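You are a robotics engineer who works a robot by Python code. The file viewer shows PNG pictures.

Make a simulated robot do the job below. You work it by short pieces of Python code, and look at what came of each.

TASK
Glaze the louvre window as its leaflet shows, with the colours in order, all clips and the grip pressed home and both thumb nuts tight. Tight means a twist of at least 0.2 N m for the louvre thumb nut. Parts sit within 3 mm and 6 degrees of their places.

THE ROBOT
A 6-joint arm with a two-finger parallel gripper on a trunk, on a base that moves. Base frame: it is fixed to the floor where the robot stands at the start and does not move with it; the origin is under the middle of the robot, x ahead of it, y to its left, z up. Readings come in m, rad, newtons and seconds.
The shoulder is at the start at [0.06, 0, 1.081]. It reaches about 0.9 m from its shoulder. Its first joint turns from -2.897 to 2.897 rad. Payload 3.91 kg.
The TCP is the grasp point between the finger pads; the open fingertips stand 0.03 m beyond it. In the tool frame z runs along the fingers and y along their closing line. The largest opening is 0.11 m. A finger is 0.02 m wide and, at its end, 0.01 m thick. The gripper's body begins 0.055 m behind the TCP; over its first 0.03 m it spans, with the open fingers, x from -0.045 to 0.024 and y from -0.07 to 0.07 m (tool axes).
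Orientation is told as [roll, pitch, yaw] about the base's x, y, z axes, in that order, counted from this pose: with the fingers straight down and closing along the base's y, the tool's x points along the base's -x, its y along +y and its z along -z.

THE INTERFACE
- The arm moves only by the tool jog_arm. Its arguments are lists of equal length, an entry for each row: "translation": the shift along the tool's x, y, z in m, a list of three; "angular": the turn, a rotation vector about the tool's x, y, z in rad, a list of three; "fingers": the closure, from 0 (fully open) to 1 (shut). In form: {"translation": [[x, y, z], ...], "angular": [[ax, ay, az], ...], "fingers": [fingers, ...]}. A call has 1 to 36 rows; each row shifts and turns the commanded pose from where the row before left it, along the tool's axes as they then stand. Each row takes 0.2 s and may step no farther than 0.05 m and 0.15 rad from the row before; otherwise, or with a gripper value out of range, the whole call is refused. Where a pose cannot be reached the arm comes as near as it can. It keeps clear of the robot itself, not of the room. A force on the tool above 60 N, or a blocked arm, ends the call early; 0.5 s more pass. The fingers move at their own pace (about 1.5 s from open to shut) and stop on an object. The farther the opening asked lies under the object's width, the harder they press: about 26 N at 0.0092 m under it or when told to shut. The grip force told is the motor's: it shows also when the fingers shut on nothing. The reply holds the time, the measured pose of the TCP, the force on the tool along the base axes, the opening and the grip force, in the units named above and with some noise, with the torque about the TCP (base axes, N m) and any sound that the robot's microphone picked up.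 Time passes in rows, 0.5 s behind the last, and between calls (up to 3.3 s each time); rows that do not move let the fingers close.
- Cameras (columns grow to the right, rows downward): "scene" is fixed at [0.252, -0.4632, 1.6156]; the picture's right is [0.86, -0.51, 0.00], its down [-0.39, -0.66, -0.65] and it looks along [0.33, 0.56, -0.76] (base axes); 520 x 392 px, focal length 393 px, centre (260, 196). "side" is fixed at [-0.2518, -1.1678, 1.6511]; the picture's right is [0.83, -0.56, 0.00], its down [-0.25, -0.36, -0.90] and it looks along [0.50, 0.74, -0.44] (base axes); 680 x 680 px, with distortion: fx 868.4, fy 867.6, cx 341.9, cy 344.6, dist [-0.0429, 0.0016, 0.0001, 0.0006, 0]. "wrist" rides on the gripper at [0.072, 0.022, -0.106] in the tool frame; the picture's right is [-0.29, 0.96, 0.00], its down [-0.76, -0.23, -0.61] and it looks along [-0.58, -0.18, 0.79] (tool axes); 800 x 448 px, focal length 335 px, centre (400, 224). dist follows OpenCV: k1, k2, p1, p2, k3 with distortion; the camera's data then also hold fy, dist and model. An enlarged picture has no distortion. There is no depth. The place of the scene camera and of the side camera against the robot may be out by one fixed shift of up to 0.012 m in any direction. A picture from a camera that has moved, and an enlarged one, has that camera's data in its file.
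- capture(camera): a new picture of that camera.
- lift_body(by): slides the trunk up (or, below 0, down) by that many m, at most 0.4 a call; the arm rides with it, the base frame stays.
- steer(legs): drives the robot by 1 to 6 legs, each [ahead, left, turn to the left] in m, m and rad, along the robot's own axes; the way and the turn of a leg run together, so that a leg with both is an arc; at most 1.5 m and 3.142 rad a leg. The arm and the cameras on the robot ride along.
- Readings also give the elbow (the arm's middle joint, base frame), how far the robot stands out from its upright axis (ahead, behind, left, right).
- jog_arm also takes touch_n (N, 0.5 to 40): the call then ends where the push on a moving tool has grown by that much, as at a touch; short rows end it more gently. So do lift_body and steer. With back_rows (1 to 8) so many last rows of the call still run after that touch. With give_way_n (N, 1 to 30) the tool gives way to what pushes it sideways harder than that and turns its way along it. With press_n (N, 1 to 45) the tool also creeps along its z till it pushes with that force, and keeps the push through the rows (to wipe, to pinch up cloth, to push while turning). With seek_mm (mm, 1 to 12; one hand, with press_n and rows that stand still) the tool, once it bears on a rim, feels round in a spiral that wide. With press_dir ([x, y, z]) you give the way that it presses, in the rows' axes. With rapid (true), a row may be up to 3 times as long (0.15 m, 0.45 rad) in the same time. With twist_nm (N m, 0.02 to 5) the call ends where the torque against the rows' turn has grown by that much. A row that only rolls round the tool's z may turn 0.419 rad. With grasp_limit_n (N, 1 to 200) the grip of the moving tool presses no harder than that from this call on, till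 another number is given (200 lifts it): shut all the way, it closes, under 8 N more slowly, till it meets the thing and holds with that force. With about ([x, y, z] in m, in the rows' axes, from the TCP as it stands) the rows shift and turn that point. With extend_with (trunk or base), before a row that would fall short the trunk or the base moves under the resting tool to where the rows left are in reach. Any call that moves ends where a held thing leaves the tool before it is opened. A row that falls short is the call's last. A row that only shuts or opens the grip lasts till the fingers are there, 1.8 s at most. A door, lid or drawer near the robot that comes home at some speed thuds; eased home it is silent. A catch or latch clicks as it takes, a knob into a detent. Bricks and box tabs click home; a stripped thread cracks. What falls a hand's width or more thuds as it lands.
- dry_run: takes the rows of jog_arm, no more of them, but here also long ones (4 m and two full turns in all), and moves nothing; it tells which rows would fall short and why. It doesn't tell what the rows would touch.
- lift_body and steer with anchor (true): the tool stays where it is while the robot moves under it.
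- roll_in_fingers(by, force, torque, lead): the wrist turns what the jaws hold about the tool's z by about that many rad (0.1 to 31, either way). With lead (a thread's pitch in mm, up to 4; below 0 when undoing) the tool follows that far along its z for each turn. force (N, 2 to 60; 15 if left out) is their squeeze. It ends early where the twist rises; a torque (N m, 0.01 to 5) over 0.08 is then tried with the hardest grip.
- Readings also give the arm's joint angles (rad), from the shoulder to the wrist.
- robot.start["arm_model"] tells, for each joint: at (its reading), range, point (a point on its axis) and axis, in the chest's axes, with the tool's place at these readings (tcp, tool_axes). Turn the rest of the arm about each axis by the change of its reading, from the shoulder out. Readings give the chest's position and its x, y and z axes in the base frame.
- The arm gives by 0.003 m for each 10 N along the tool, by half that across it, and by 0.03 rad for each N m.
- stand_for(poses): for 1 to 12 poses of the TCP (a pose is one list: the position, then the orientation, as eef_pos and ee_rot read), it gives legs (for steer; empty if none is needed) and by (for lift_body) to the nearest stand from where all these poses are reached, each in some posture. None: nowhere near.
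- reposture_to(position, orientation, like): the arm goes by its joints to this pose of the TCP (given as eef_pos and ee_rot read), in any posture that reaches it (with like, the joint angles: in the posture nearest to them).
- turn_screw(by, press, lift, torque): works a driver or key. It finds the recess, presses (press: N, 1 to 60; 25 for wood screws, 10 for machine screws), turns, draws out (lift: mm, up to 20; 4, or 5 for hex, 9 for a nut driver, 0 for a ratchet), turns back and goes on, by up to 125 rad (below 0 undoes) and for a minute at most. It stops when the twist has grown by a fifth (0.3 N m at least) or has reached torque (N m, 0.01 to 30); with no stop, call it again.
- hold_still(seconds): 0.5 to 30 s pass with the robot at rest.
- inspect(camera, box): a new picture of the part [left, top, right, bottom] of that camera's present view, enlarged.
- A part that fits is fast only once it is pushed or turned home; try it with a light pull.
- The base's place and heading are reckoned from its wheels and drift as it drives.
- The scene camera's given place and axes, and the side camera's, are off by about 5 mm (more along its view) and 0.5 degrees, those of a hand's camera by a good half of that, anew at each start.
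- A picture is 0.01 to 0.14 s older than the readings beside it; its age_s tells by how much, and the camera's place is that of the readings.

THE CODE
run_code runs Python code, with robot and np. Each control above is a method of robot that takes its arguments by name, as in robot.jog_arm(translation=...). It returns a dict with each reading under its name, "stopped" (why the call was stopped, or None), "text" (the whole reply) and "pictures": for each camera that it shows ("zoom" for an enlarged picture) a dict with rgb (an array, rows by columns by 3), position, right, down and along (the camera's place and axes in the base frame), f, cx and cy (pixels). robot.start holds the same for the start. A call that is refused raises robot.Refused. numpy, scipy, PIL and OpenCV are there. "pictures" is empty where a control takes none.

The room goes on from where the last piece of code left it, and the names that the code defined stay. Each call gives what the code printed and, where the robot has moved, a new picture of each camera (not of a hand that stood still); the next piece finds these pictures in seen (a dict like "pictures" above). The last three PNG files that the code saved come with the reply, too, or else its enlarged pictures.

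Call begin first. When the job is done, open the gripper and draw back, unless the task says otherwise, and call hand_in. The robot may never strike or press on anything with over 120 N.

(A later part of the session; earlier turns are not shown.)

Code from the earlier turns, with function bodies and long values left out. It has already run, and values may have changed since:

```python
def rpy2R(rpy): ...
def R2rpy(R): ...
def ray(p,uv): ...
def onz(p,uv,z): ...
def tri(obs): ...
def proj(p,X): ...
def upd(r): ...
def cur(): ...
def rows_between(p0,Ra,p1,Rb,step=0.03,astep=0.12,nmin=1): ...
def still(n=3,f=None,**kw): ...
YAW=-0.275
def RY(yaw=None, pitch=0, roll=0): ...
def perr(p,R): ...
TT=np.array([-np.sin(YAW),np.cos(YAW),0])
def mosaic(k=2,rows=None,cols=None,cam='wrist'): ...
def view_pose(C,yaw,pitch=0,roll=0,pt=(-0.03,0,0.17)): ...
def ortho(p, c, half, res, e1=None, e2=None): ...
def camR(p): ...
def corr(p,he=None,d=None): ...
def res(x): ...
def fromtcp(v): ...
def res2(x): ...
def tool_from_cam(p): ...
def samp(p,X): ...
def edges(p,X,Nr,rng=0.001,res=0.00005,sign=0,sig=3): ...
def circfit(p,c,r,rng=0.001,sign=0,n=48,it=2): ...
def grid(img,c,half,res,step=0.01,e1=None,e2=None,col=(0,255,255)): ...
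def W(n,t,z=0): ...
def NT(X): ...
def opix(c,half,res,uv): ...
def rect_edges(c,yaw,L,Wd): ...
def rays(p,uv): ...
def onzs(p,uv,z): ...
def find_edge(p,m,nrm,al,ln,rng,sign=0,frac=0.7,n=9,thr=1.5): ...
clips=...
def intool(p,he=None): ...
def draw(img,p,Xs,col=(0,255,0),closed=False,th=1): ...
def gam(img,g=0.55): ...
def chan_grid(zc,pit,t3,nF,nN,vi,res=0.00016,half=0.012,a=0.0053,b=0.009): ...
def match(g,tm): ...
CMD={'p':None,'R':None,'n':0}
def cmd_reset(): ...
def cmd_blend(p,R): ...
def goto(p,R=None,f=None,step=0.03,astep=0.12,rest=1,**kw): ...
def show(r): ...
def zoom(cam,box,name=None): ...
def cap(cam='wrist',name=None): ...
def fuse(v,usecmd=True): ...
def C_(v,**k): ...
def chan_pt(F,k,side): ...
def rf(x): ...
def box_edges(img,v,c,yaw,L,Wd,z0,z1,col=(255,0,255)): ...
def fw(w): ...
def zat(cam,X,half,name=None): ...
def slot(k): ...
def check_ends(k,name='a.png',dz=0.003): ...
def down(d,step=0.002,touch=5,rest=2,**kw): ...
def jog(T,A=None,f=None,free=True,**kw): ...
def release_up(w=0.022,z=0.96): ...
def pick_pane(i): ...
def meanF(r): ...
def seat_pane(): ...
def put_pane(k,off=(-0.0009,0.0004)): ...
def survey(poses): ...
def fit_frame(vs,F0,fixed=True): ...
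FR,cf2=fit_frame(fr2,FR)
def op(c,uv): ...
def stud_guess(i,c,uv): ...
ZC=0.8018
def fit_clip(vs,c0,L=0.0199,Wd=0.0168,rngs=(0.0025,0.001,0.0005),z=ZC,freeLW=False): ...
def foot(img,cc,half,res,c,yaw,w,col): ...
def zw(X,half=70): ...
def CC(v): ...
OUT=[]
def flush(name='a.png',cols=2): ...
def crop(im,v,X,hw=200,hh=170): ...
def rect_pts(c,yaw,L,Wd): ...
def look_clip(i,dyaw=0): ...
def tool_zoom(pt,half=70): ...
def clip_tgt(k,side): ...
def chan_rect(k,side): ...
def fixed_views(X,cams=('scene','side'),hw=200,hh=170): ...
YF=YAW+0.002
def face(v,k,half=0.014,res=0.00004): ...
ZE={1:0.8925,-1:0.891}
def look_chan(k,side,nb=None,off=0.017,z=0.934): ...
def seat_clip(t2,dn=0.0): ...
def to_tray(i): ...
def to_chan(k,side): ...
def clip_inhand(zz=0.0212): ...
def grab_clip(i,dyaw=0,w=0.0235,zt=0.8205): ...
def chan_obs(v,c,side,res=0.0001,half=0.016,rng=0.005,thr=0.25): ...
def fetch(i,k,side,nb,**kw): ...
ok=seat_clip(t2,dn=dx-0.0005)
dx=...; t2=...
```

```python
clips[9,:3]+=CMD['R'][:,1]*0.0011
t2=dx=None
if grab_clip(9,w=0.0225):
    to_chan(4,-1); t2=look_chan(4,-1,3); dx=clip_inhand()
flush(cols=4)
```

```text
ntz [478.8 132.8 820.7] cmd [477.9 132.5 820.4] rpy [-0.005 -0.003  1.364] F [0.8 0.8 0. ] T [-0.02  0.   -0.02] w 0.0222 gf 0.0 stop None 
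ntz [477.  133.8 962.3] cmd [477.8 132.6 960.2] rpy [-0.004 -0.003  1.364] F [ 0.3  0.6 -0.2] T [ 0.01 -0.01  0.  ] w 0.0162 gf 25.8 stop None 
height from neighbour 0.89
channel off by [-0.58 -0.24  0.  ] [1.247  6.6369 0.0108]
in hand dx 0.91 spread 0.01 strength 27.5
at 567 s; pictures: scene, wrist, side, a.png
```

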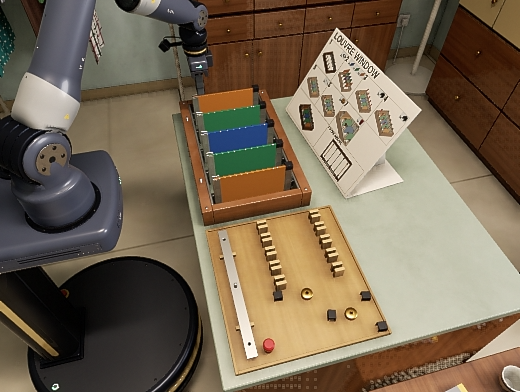

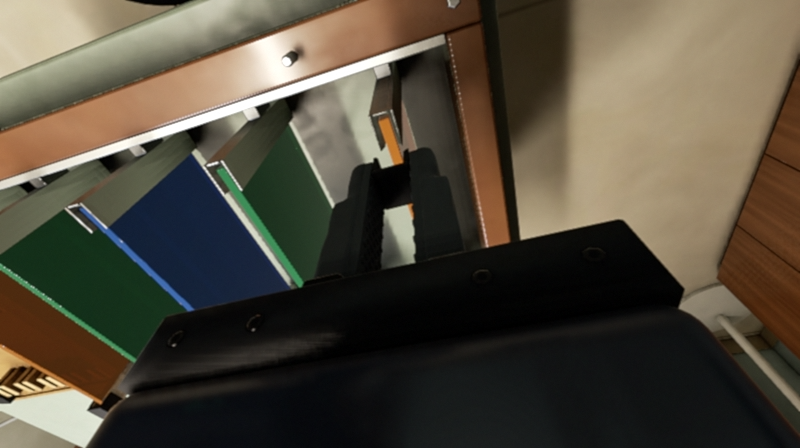

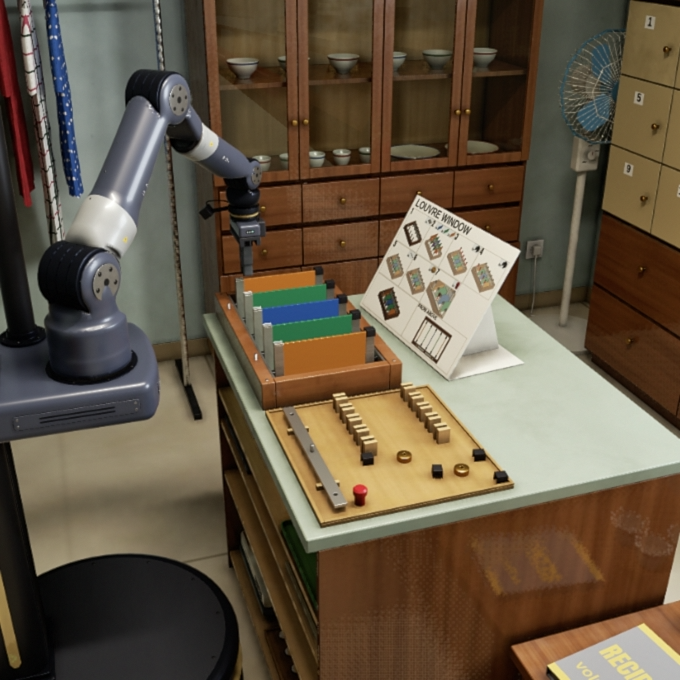

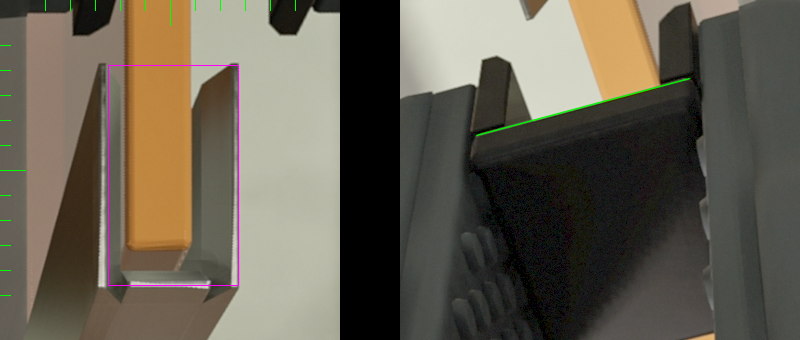

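```python
ok=seat_clip(t2+TT*0.0003,dn=dx-0.0003); print('seated',ok)
if ok: t2,dx=fetch(2,3,-1,2,w=0.023)
flush(cols=4)
```

```text
ntz [439.5 655.4 914.7] cmd [439.5 654.  914.7] rpy [-0.001  0.003 -0.002] F [-2.4  0.  -0.1] T [-0.05  0.05  0.  ] w 0.0159 gf 26.1 stop touch ['heard: snap']
F [-1.3  0.4 -0.4]
pressed
ntz [439.5 655.4 914.7] cmd [439.3 654.1 908.7] rpy [-0.001  0.003 -0.002] F [-2.8 -1.4 12.7] T [-0.14  0.1   0.  ] w 0.0159 gf 25.5 stop None 
pulled [-1.   1.  -6.2] rose 0.0
seated True
clip 2 shift [-2.08 -1.53  0.  ] dyaw 0.13 [0, 3]
ntz [617.7 -69.7 821.5] cmd [615.8 -69.5 820.6] rpy [-0.001  0.003  1.278] F [0.  0.7 0.5] T [-0.    0.01 -0.03] w 0.0229 gf 0.1 stop None 
ntz [616.4 -72.3 960.2] cmd [615.7 -69.7 960. ] rpy [0.001 0.003 1.278] F [ 0.1 -0.2  0.3] T [-0.04  0.01  0.02] w 0.0161 gf 26.3 stop None 
height from neighbour 0.8895
channel off by [-0.97 -0.74  0.  ] [1.4    8.2245 0.0108]
in hand dx -0.43 spread 0.01 strength 25.7
at 607 s; pictures: scene, wrist, side, a.png
```

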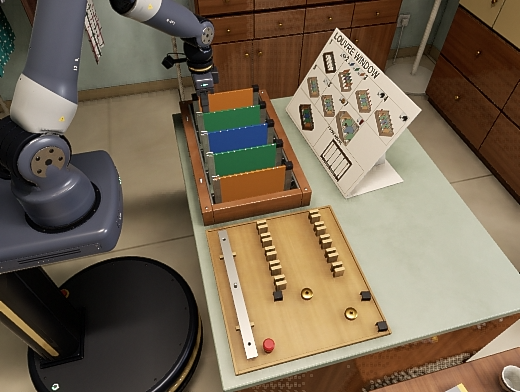

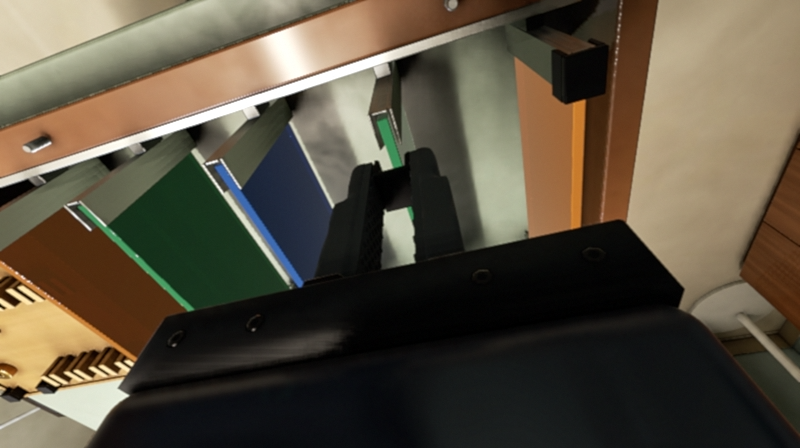

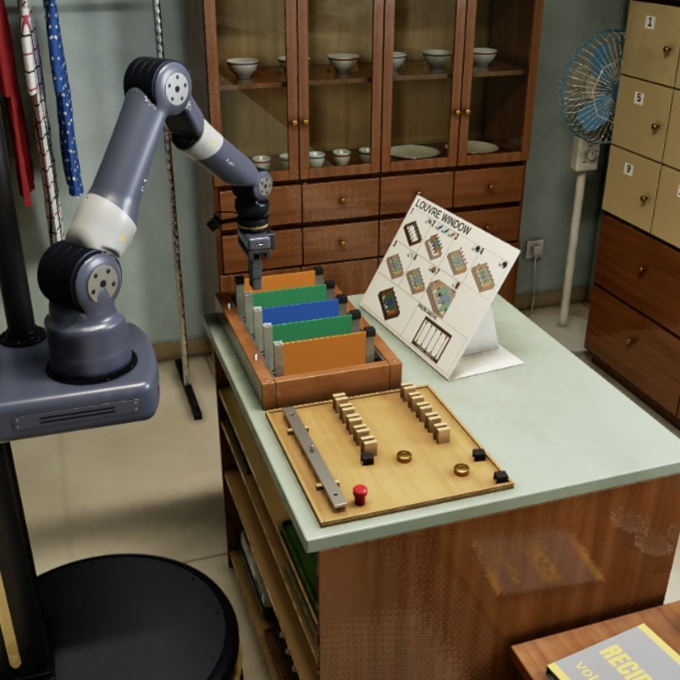

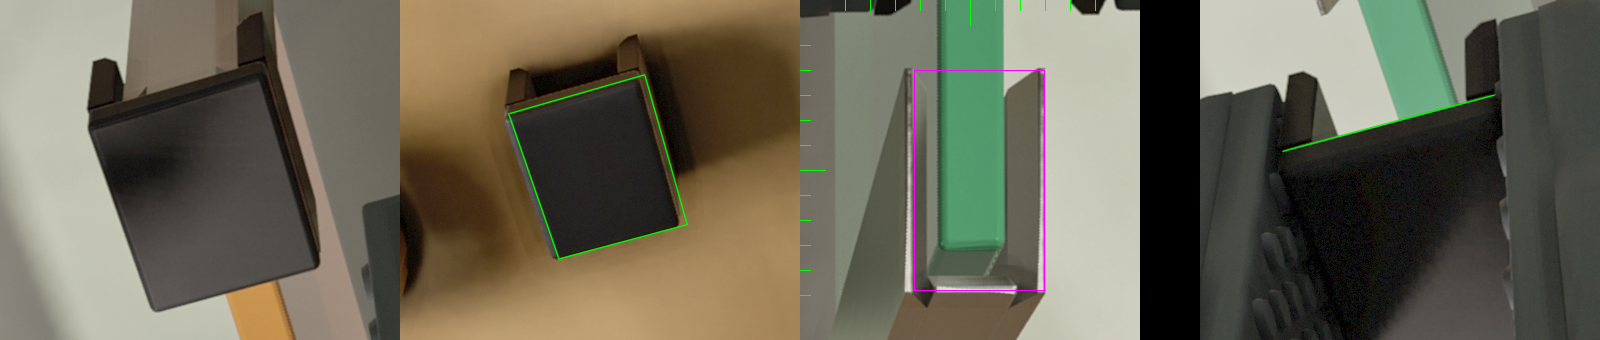

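```python
ok=seat_clip(t2+TT*0.0004,dn=dx-0.0003); print('seated',ok)
if ok:
    c=clips[3]; goto(W(0.52,0.20,0.97),RY(YF)); goto([c[0],c[1],0.96],RY(c[3]+np.pi/2))
    look_clip(3,np.pi/2)
    v=CC(zw(c[:3],150)); cc=clips[3,:3].copy(); hh=(0.035,0.035); im=gam(ortho(v,cc,hh,0.0002),0.7).copy(); foot(im,cc,hh,0.0002,clips[3],clips[3,3]+np.pi/2,0.027,(0,255,0)); OUT.append(im)
    cc[2]=0.815; im=gam(ortho(v,cc,hh,0.0002),0.7).copy(); foot(im,cc,hh,0.0002,clips[3],clips[3,3]+np.pi/2,0.027,(0,255,0)); OUT.append(im)
flush(cols=4)
```

```text
ntz [438.2 567.7 914.8] cmd [437.9 565.6 914.8] rpy [0.001 0.007 0.003] F [-1.8  1.7 -0.2] T [ 0.08  0.08 -0.03] w 0.0161 gf 26.1 stop touch ['heard: snap']
F [-2.1  3.2  1.5]
pressed
ntz [438.1 567.7 914.8] cmd [437.6 566.1 910.8] rpy [0.003 0.005 0.003] F [-0.8  2.4 12. ] T [0.   0.09 0.01] w 0.0161 gf 25.7 stop None 
pulled [-0.   4.5 -3.5] rose 0.0
seated True
clip 3 shift [-0.77 -0.58  0.  ] dyaw 0.14 [0, 2]
at 630 s; pictures: scene, wrist, side, a.png
```

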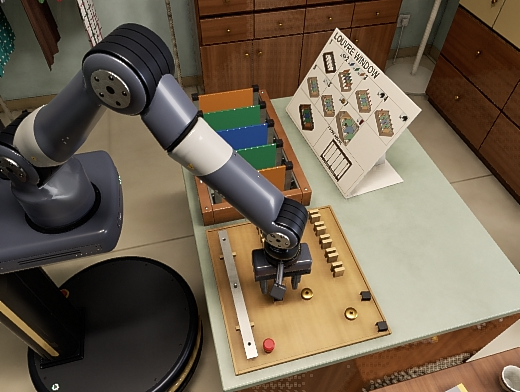

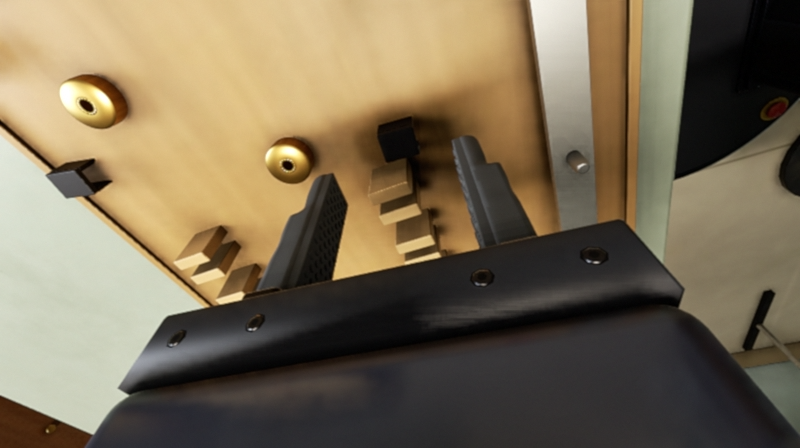

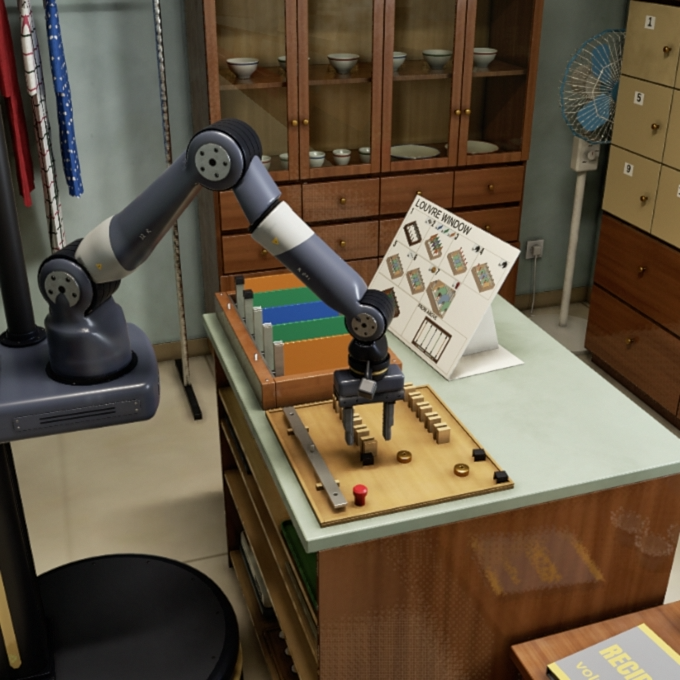

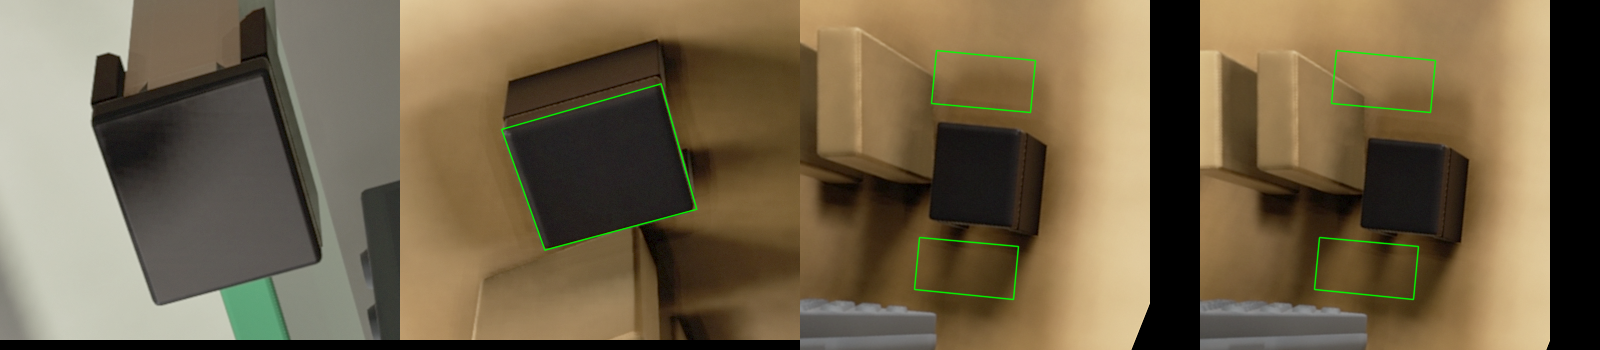

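```python
c=clips[3].copy(); zt=0.8215
r=goto([c[0],c[1],0.85],RY(c[3]+np.pi/2),f=fw(0.028),step=0.01); r=still(2)
r=down(0.85-zt,0.003,4); show(r); assert not r['stopped']
r=still(1,f=1.0,free=False); r=still(3,free=False); show(r); assert 0.017<r['grip_width']<0.022
r=goto(np.r_[CMD['p'][:2]-TT[:2]*0.003,0.83],step=0.004)
spot=W(0.505,-0.045,0.83)
r=goto(spot,RY(YF+np.pi/2),step=0.012)
r=down(0.011,0.001,2.5); show(r)
r=still(1,f=fw(0.035),free=False); r=still(2,free=False)
r=goto(np.r_[CMD['p'][:2],0.90],step=0.015)
clips[3]=[spot[0],spot[1],ZC,YF]
t2=dx=None
if look_clip(3) and grab_clip(3):
    to_chan(2,-1); t2=look_chan(2,-1,1); dx=clip_inhand()
flush(cols=4)
```

```text
ntz [518.1   1.3 821.8] cmd [516.5   2.8 821.6] rpy [-0.005 -0.001  1.477] F [-0.5 -0.4 -0.1] T [-0.05  0.05 -0.01] w 0.0284 gf 0.0 stop None 
ntz [517.9   1.3 822.1] cmd [516.5   2.8 821.6] rpy [-0.005 -0.001  1.477] F [-0.2  0.7 -0.1] T [ 0.01 -0.01 -0.02] w 0.0193 gf 25.9 stop None 
ntz [505.9 -45.6 821.4] cmd [505.1 -45.  821.4] rpy [-0.002  0.001  1.571] F [-0.   0.4 -0.2] T [0.01 0.   0.  ] w 0.0193 gf 25.8 stop touch 
clip 3 shift [-1.23  1.87  0.  ] dyaw 0.34 [0, 3]
ntz [504.7 -43.8 820.4] cmd [504.  -43.2 820.6] rpy [0.001 0.002 0.003] F [-0.2 -0.6 -1. ] T [ 0.   -0.04  0.01] w 0.0238 gf 0.1 stop None 
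ntz [503.4 -43.  958.4] cmd [503.7 -43.1 959.9] rpy [0.    0.003 0.011] F [-0.1  0.7  0.2] T [-0.   -0.02 -0.02] w 0.0165 gf 26.3 stop None 
height from neighbour 0.8896
channel off by [-1.51 -0.66  0.  ] [1.3381 9.4386 0.0108]
in hand dx -0.17 spread 0.01 strength 29.4
at 662 s; pictures: scene, wrist, side, a.png
```

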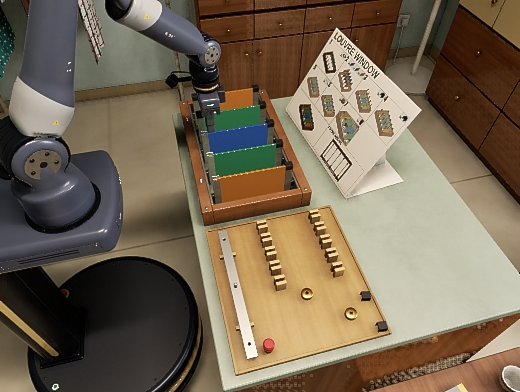

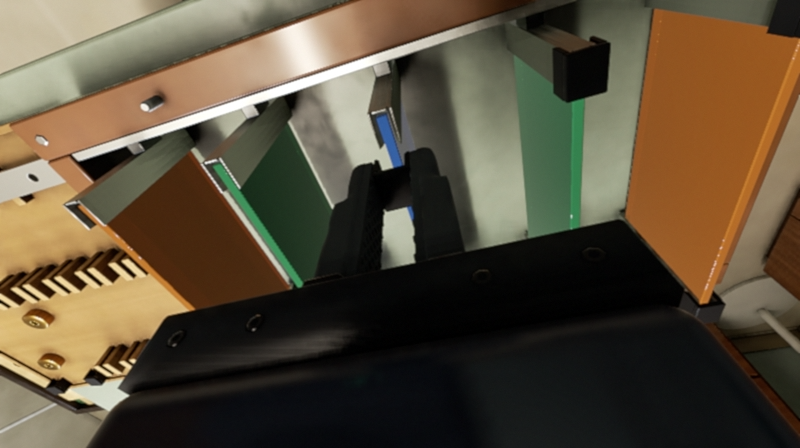

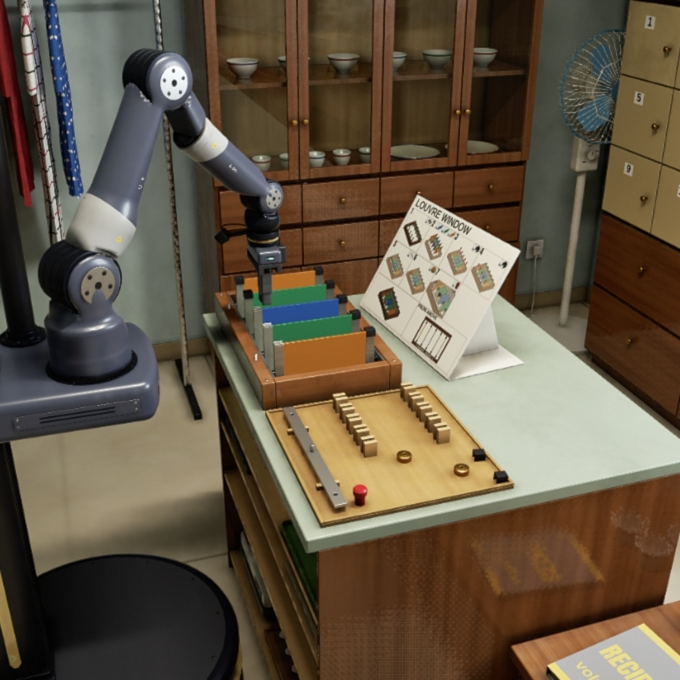

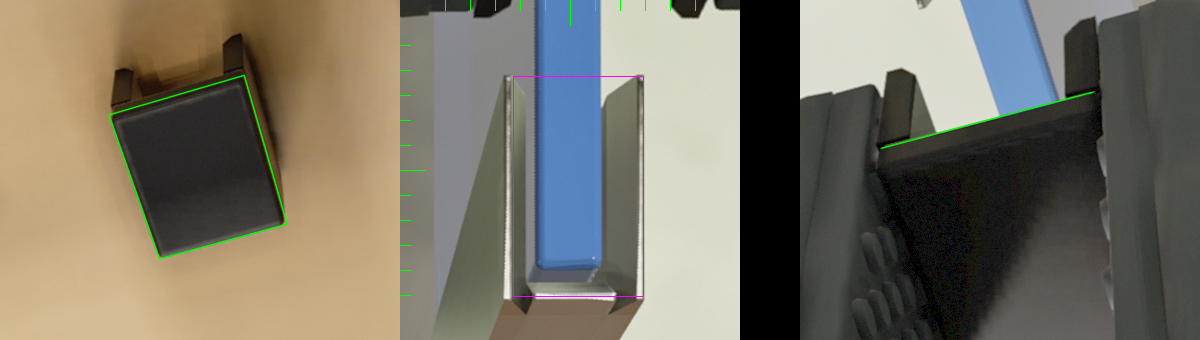

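```python
ok=seat_clip(t2+TT*0.0007,dn=dx-0.0003); print('seated',ok)
if ok:
    goto(W(0.45,0.35,1.0),RY(YF))
    r=upd(robot.steer(legs=[[0.0,-0.19,0]])); print(r['robot x, y, heading'],r['stopped']); cmd_reset()
    goto(W(0.55,0.0,0.98),RY(YF),f=fw(0.055)); goto(W(0.66,-0.06,0.92),RY(YF))
    v=CC(zw(W(0.71,-0.078,ZC),170)); cc=W(0.70,-0.078,ZC); hh=(0.07,0.04); im=gam(ortho(v,cc,hh,0.0002),0.7).copy()
    for i in (0,1):
        c,lw,es,ne=fit_clip([v],clips[i],rngs=(0.004,0.001,0.0005)); print(i,NT(c[:3]-clips[i,:3])*1000,np.degrees(c[3]-YAW),es); clips[i]=c
        foot(im,cc,hh,0.0002,clips[i],clips[i,3],0.023,(0,255,0))
    OUT.append(im)
    fixed_views(W(0.71,-0.085,0.80),hw=250,hh=196)
flush(cols=2)
```

```text
ntz [438.5 478.9 914.5] cmd [437.8 478.  914.5] rpy [0.    0.003 0.003] F [ 0.1  1.1 -0.5] T [ 0.01  0.11 -0.03] w 0.0165 gf 26.3 stop touch ['heard: snap']
F [ 1.5 -0.1 -1.3]
pressed
ntz [438.4 478.9 914.4] cmd [438.  478.  908.5] rpy [ 0.002 -0.001  0.003] F [ 1.3 -1.1 14.5] T [-0.02  0.02  0.04] w 0.0165 gf 26.3 stop None 
pulled [ 0.6  3.1 -4.2] rose 0.0
seated True
[0.0501, 0.0828, -0.274] None
0 [ 0.      0.     -0.2355] -12.421893485749505 []
1 [0.0938 2.7122 0.0793] -5.775956329496411 [3]
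at 684 s; pictures: scene, wrist, side, a.png
```

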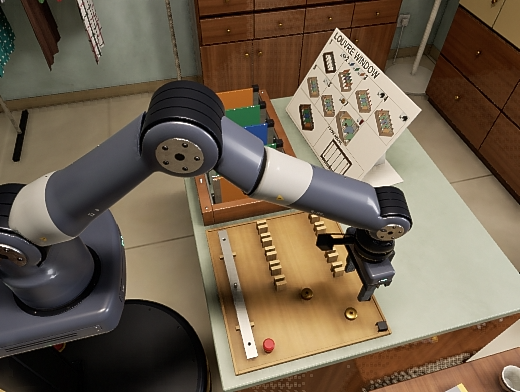

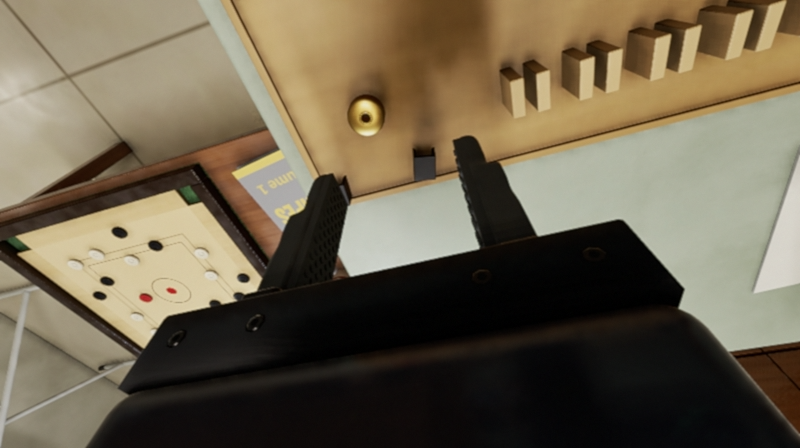

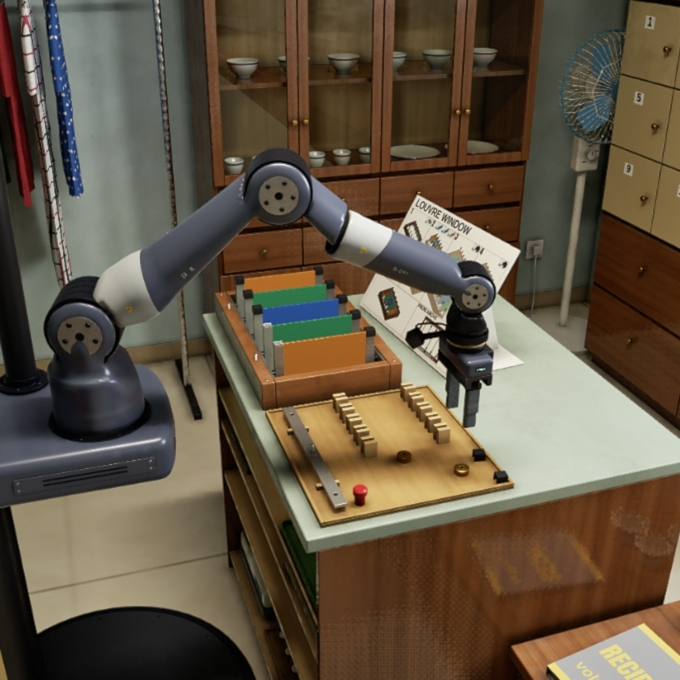

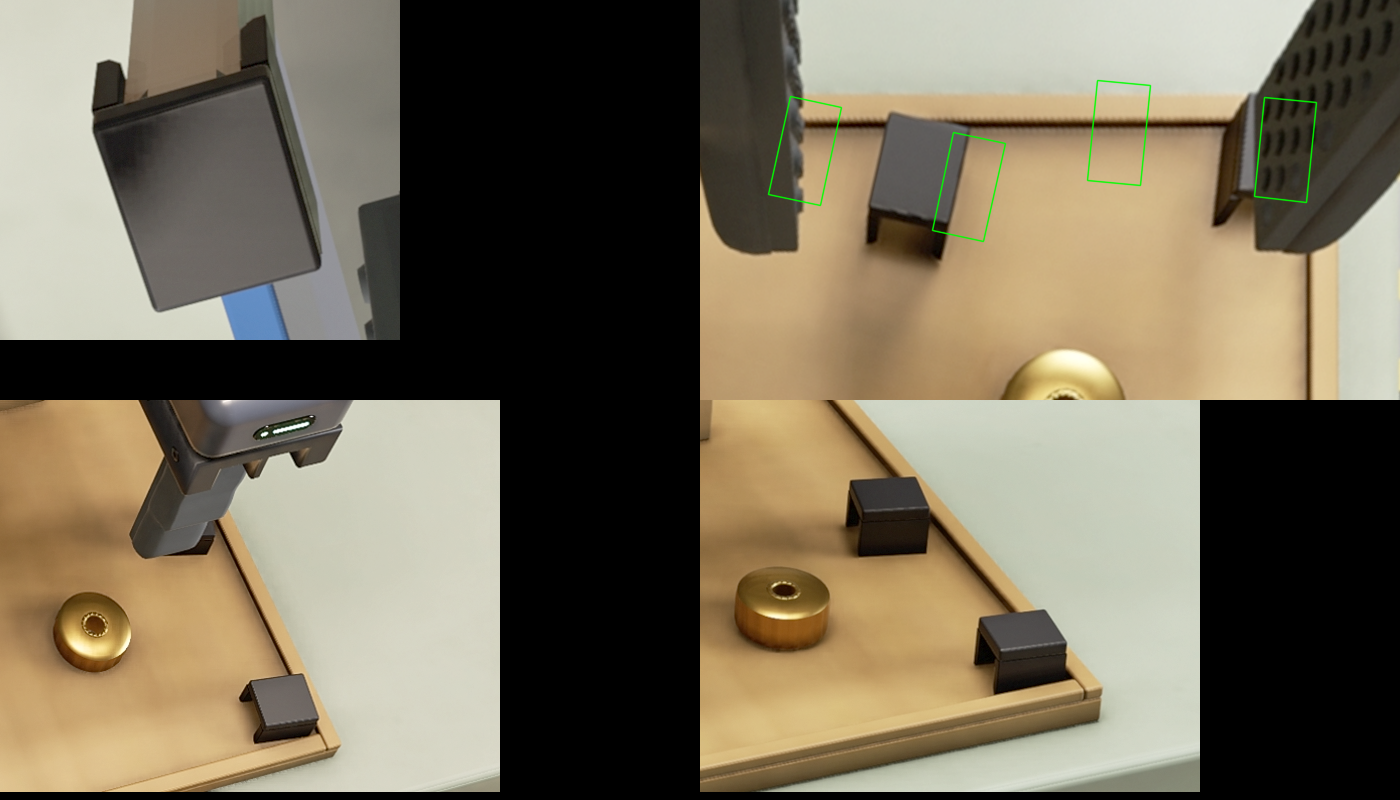

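```python
clips[0,:3]=W(0.7061,-0.0516,ZC); clips[1]=[*W(0.7116,-0.1174,ZC),YAW+np.radians(-5.5)]
FR_B=FR.copy(); FR[1]-=0.0062
DZ=[0.003]
_seat=seat_clip
src_=None
def seat_clip(t2,dn=0.0):
    p=t2+W(dn,-0.0006)
    r=goto([p[0],p[1],0.931+DZ[0]],step=0.008)
    r=down(0.024,0.001,6); show(r); snapped='snap' in r['text']
    if not r['stopped']: print('no touch'); return False
    if not snapped and r['eef_pos'][2]>0.9175+DZ[0]: return False
    r=still(4,free=False); F=meanF(r); print('F',F.round(1))
    d=np.clip(F[:2]*0.00015,-0.001,0.001); goto(CMD['p']+W(d[0],d[1]),free=False)
    for j in range(6):
        r=jog([[0,0,0.002]]+[[0,0,0]]*3,free=False); F=meanF(r); snapped|='snap' in r['text']
        if F[2]>10: break
    print('pressed'); show(r); zs=r['eef_pos'][2]
    if not snapped: print('NO SNAP'); return False
    r=goto([*CMD['p'][:2],zs+0.001],free=False,step=0.003,rest=3)
    for j in range(4):
        r=jog([[0,0,-0.001]]+[[0,0,0]]*3,free=False); F=meanF(r)
        if F[2]<-2.5: break
    print('pulled',F.round(1),'rose',round((r['eef_pos'][2]-zs)*1000,1)); held=F[2]<-2.5
    r=goto([*CMD['p'][:2],zs],free=False,rest=1)
    if not held: return False
    r=still(1,f=fw(0.03),free=False); r=still(1,free=False)
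    r=goto([*CMD['p'][:2],0.96],step=0.012)
    z=zw(t2,67); OUT.append(crop(gam(z['rgb'],0.6),CC(z),t2))
    return True
t2=dx=None
if look_clip(0) and grab_clip(0,zt=0.8235):
    to_chan(1,-1); t2=look_chan(1,-1,0,z=0.937); dx=clip_inhand(0.0242)
flush(cols=4)
```

```text
clip 0 shift [0.11 0.2  0.  ] dyaw -0.14 [0, 3]
ntz [705.8 -50.1 822.6] cmd [706.5 -51.1 822.9] rpy [ 0.001 -0.001 -0.213] F [-0.6 -0.1  0.4] T [ 0.02 -0.   -0.03] w 0.0232 gf 0.1 stop None 
ntz [707.1 -51.1 960.5] cmd [706.3 -51.4 960.1] rpy [-0.004  0.    -0.219] F [-0.1 -0.5 -0.6] T [ 0.03 -0.    0.  ] w 0.0163 gf 25.9 stop None 
height from neighbour 0.8897
channel off by [0.35 0.65 0.  ] [0.7968 7.488  0.0108]
in hand dx -1.6 spread 0.01 strength 29.1
at 700 s; pictures: scene, wrist, side, a.png
```

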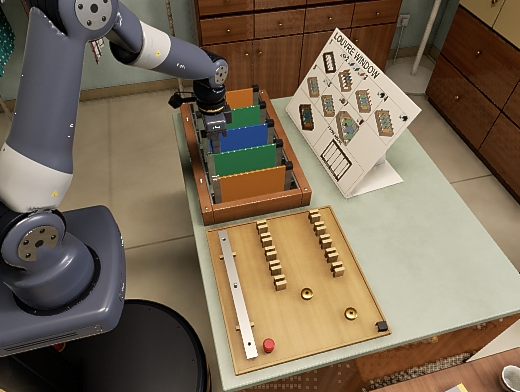

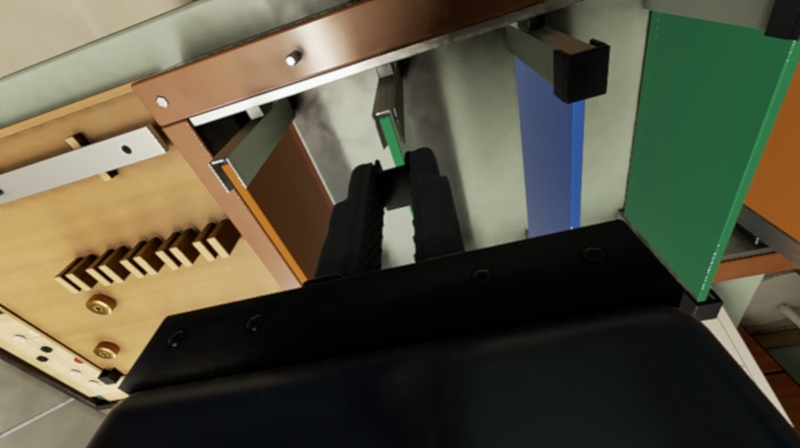

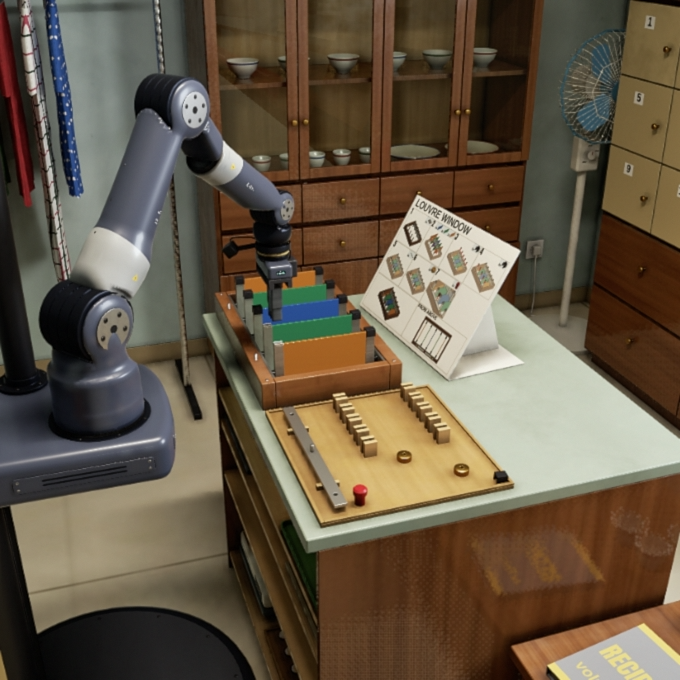

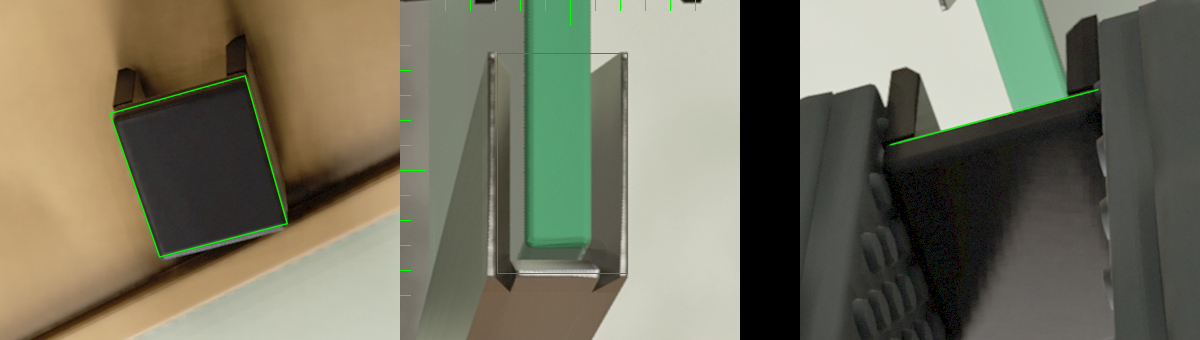

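```python
ok=seat_clip(t2+TT*0.0005,dn=dx-0.0001); print('seated',ok)
t2=dx=None
if ok:
    to_tray(1)
    if look_clip(1) and grab_clip(1,zt=0.824):
        to_chan(0,-1); t2=look_chan(0,-1,None,z=0.937); dx=clip_inhand(0.0245)
flush(cols=4)
```

```text
ntz [437.2 385.1 915.3] cmd [438.6 384.8 915.3] rpy [0.    0.004 0.005] F [-1.3  0.3  0.5] T [-0.01  0.05 -0.01] w 0.0163 gf 25.7 stop touch ['heard: snap']
F [-3.3  0.3  1.9]
pressed
ntz [437.1 385.1 915.3] cmd [438.1 384.9 909.3] rpy [0.    0.    0.001] F [-2.2 -0.3 13.7] T [-0.07  0.13  0.01] w 0.0163 gf 26.4 stop None 
pulled [-3.2  1.5 -3.5] rose 0.0
seated True
clip 1 shift [0. 0. 0.] dyaw 0.0 []
at 723 s; pictures: scene, wrist, side, a.png
```

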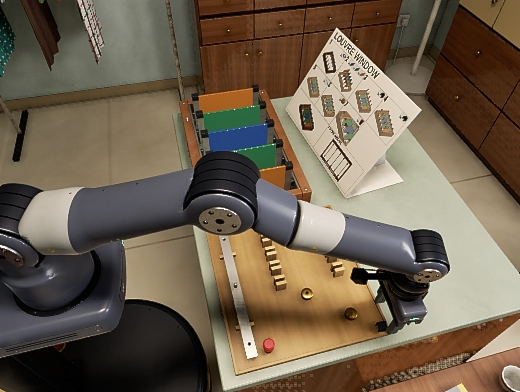

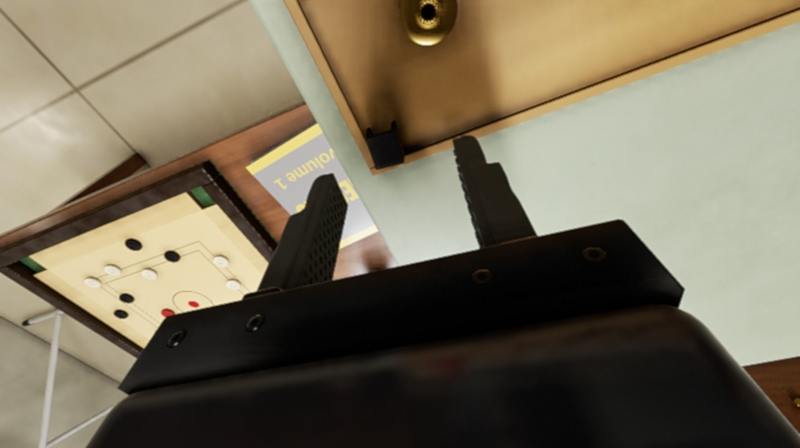

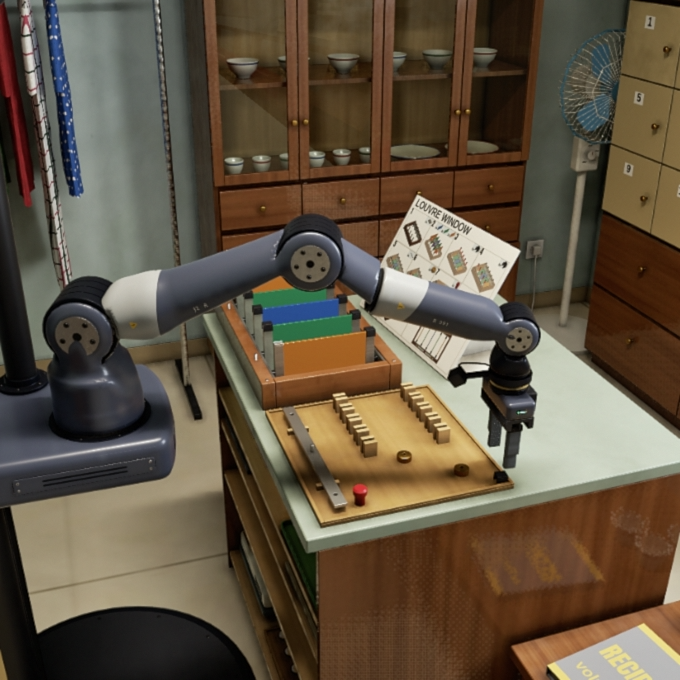

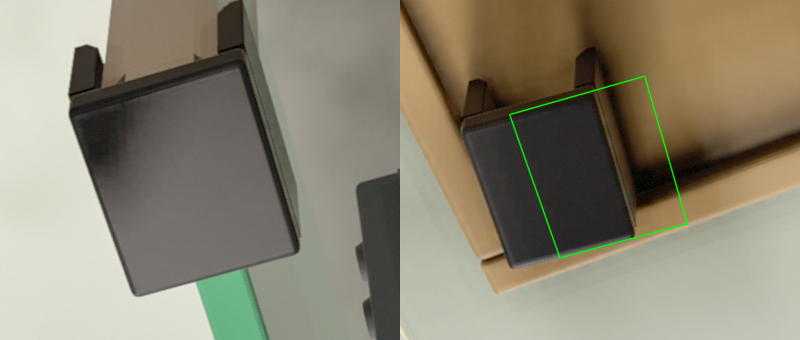

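```python
clips[1,:3]-=CMD['R'][:,1]*0.0064
t2=dx=None
if look_clip(1) and grab_clip(1,zt=0.824,w=0.023):
    to_chan(0,-1); t2=look_chan(0,-1,None,z=0.937); dx=clip_inhand(0.0245)
flush(cols=4)
```

```text
clip 1 shift [0.   0.   0.01] dyaw 0.0 []
at 725 s; pictures: scene, wrist, side, a.png
```

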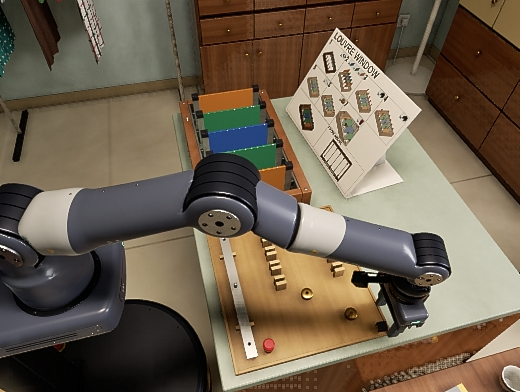

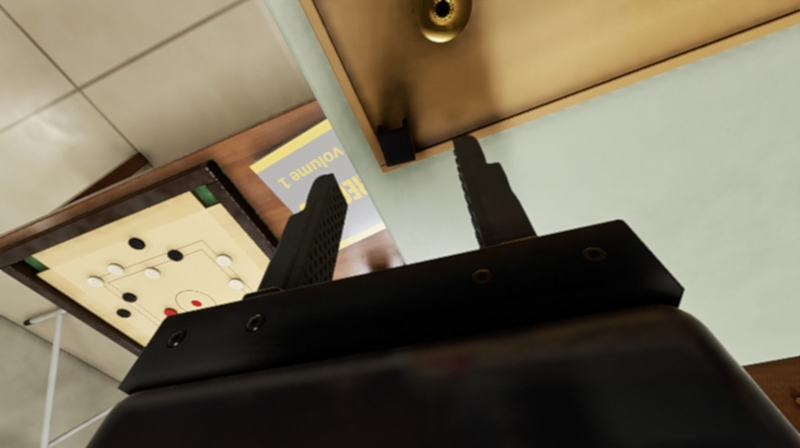

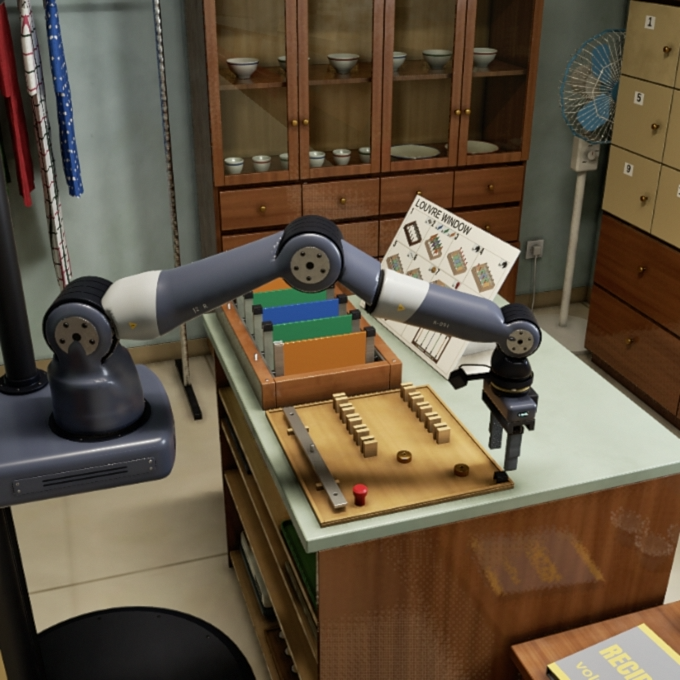

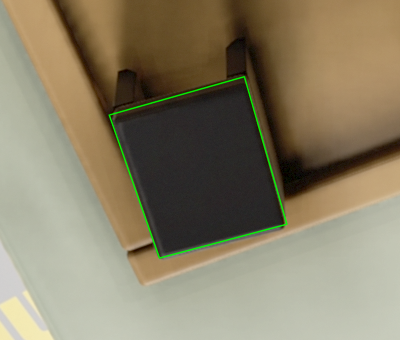

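```python
t2=dx=None
if grab_clip(1,zt=0.824,w=0.023):
    to_chan(0,-1); t2=look_chan(0,-1,None,z=0.937); dx=clip_inhand(0.0245)
flush(cols=4)
```

```text
ntz [ 712.6 -122.9  822.9] cmd [ 711.2 -123.7  823.8] rpy [ 0.005  0.005 -0.092] F [0.9 0.7 0.7] T [ 0.01  0.01 -0.02] w 0.0229 gf 0.0 stop None 
ntz [ 710.6 -124.2  960.6] cmd [ 711.  -123.8  960. ] rpy [ 0.001 -0.005 -0.094] F [-0.5 -0.2 -0.1] T [0.01 0.01 0.  ] w 0.0163 gf 26.2 stop None 
channel off by [-1.03  1.    0.  ] [1.4069 9.164  0.0107]
in hand dx 0.28 spread 0.01 strength 26.8
at 739 s; pictures: scene, wrist, side, a.png
```

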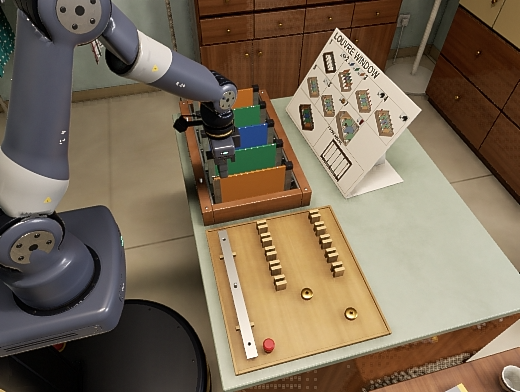

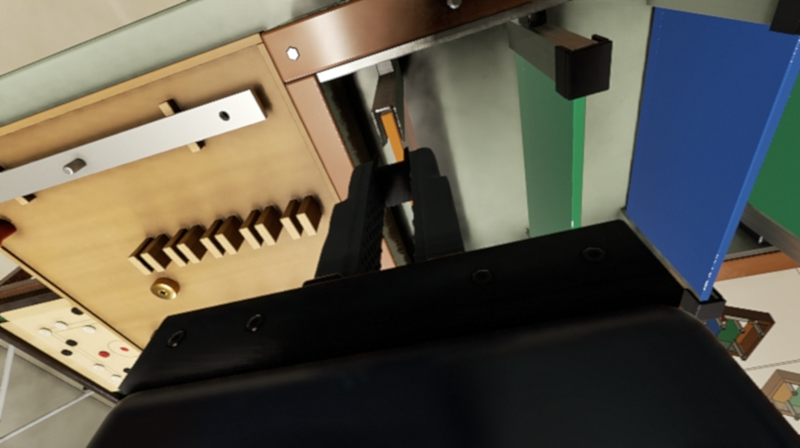

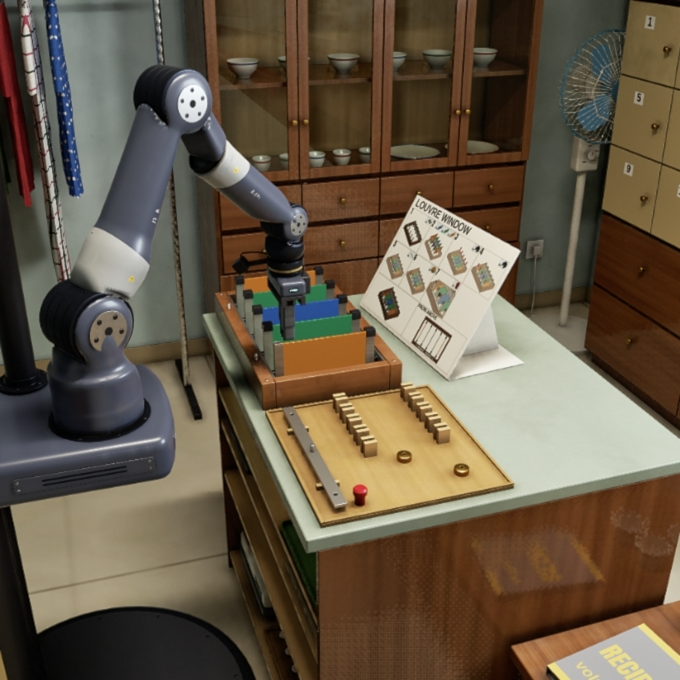

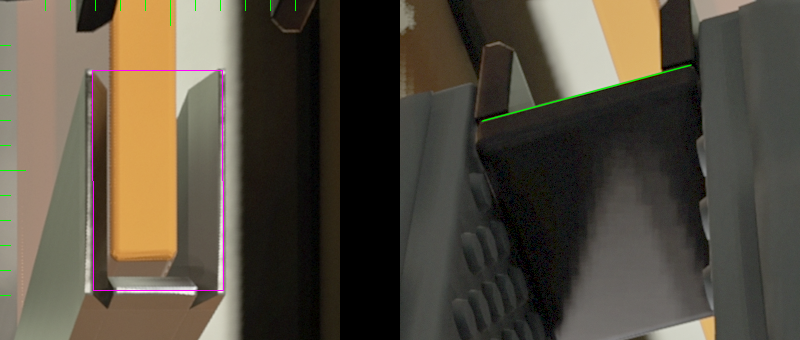

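```python
ok=seat_clip(t2+TT*0.0005,dn=dx-0.0002); print('seated',ok); assert ok
still(1,f=0.0)
sv=survey([(0.41,0.34,0,0.95),(0.41,0.47,0,0.97),(0.41,0.60,0,0.95),(0.40,0.47,1.57,0.97),(0.40,0.34,1.57,0.95),(0.41,0.2,0,0.97),(0.43,0.04,0,0.93),(0.43,-0.08,0,0.92)])
cs_=[C_(v) for v in sv]
OUT.append(gam(ortho(cs_[6],W(0.43,0.04,0.802),(0.18,0.045),0.00023),0.8)); OUT.append(gam(ortho(cs_[1],W(0.415,0.472,0.851),(0.18,0.045),0.00023),0.8)); flush(cols=1)
```

```text
ntz [440.1 298.2 916.4] cmd [439.1 297.2 916.4] rpy [-0.002 -0.001 -0.001] F [-2.1  0.5  1.4] T [ 0.01 -0.01 -0.01] w 0.0163 gf 25.8 stop touch ['heard: snap']
F [-1.3  0.4  2. ]
pressed
ntz [440.1 298.3 916.4] cmd [438.9 297.3 912.4] rpy [-0.004 -0.001 -0.001] F [-2.7 -2.8 12.4] T [-0.04  0.05  0.  ] w 0.0163 gf 26.1 stop None 
pulled [-1.2  0.2 -4.5] rose 0.0
seated True
at 769 s; pictures: scene, wrist, side, a.png
```

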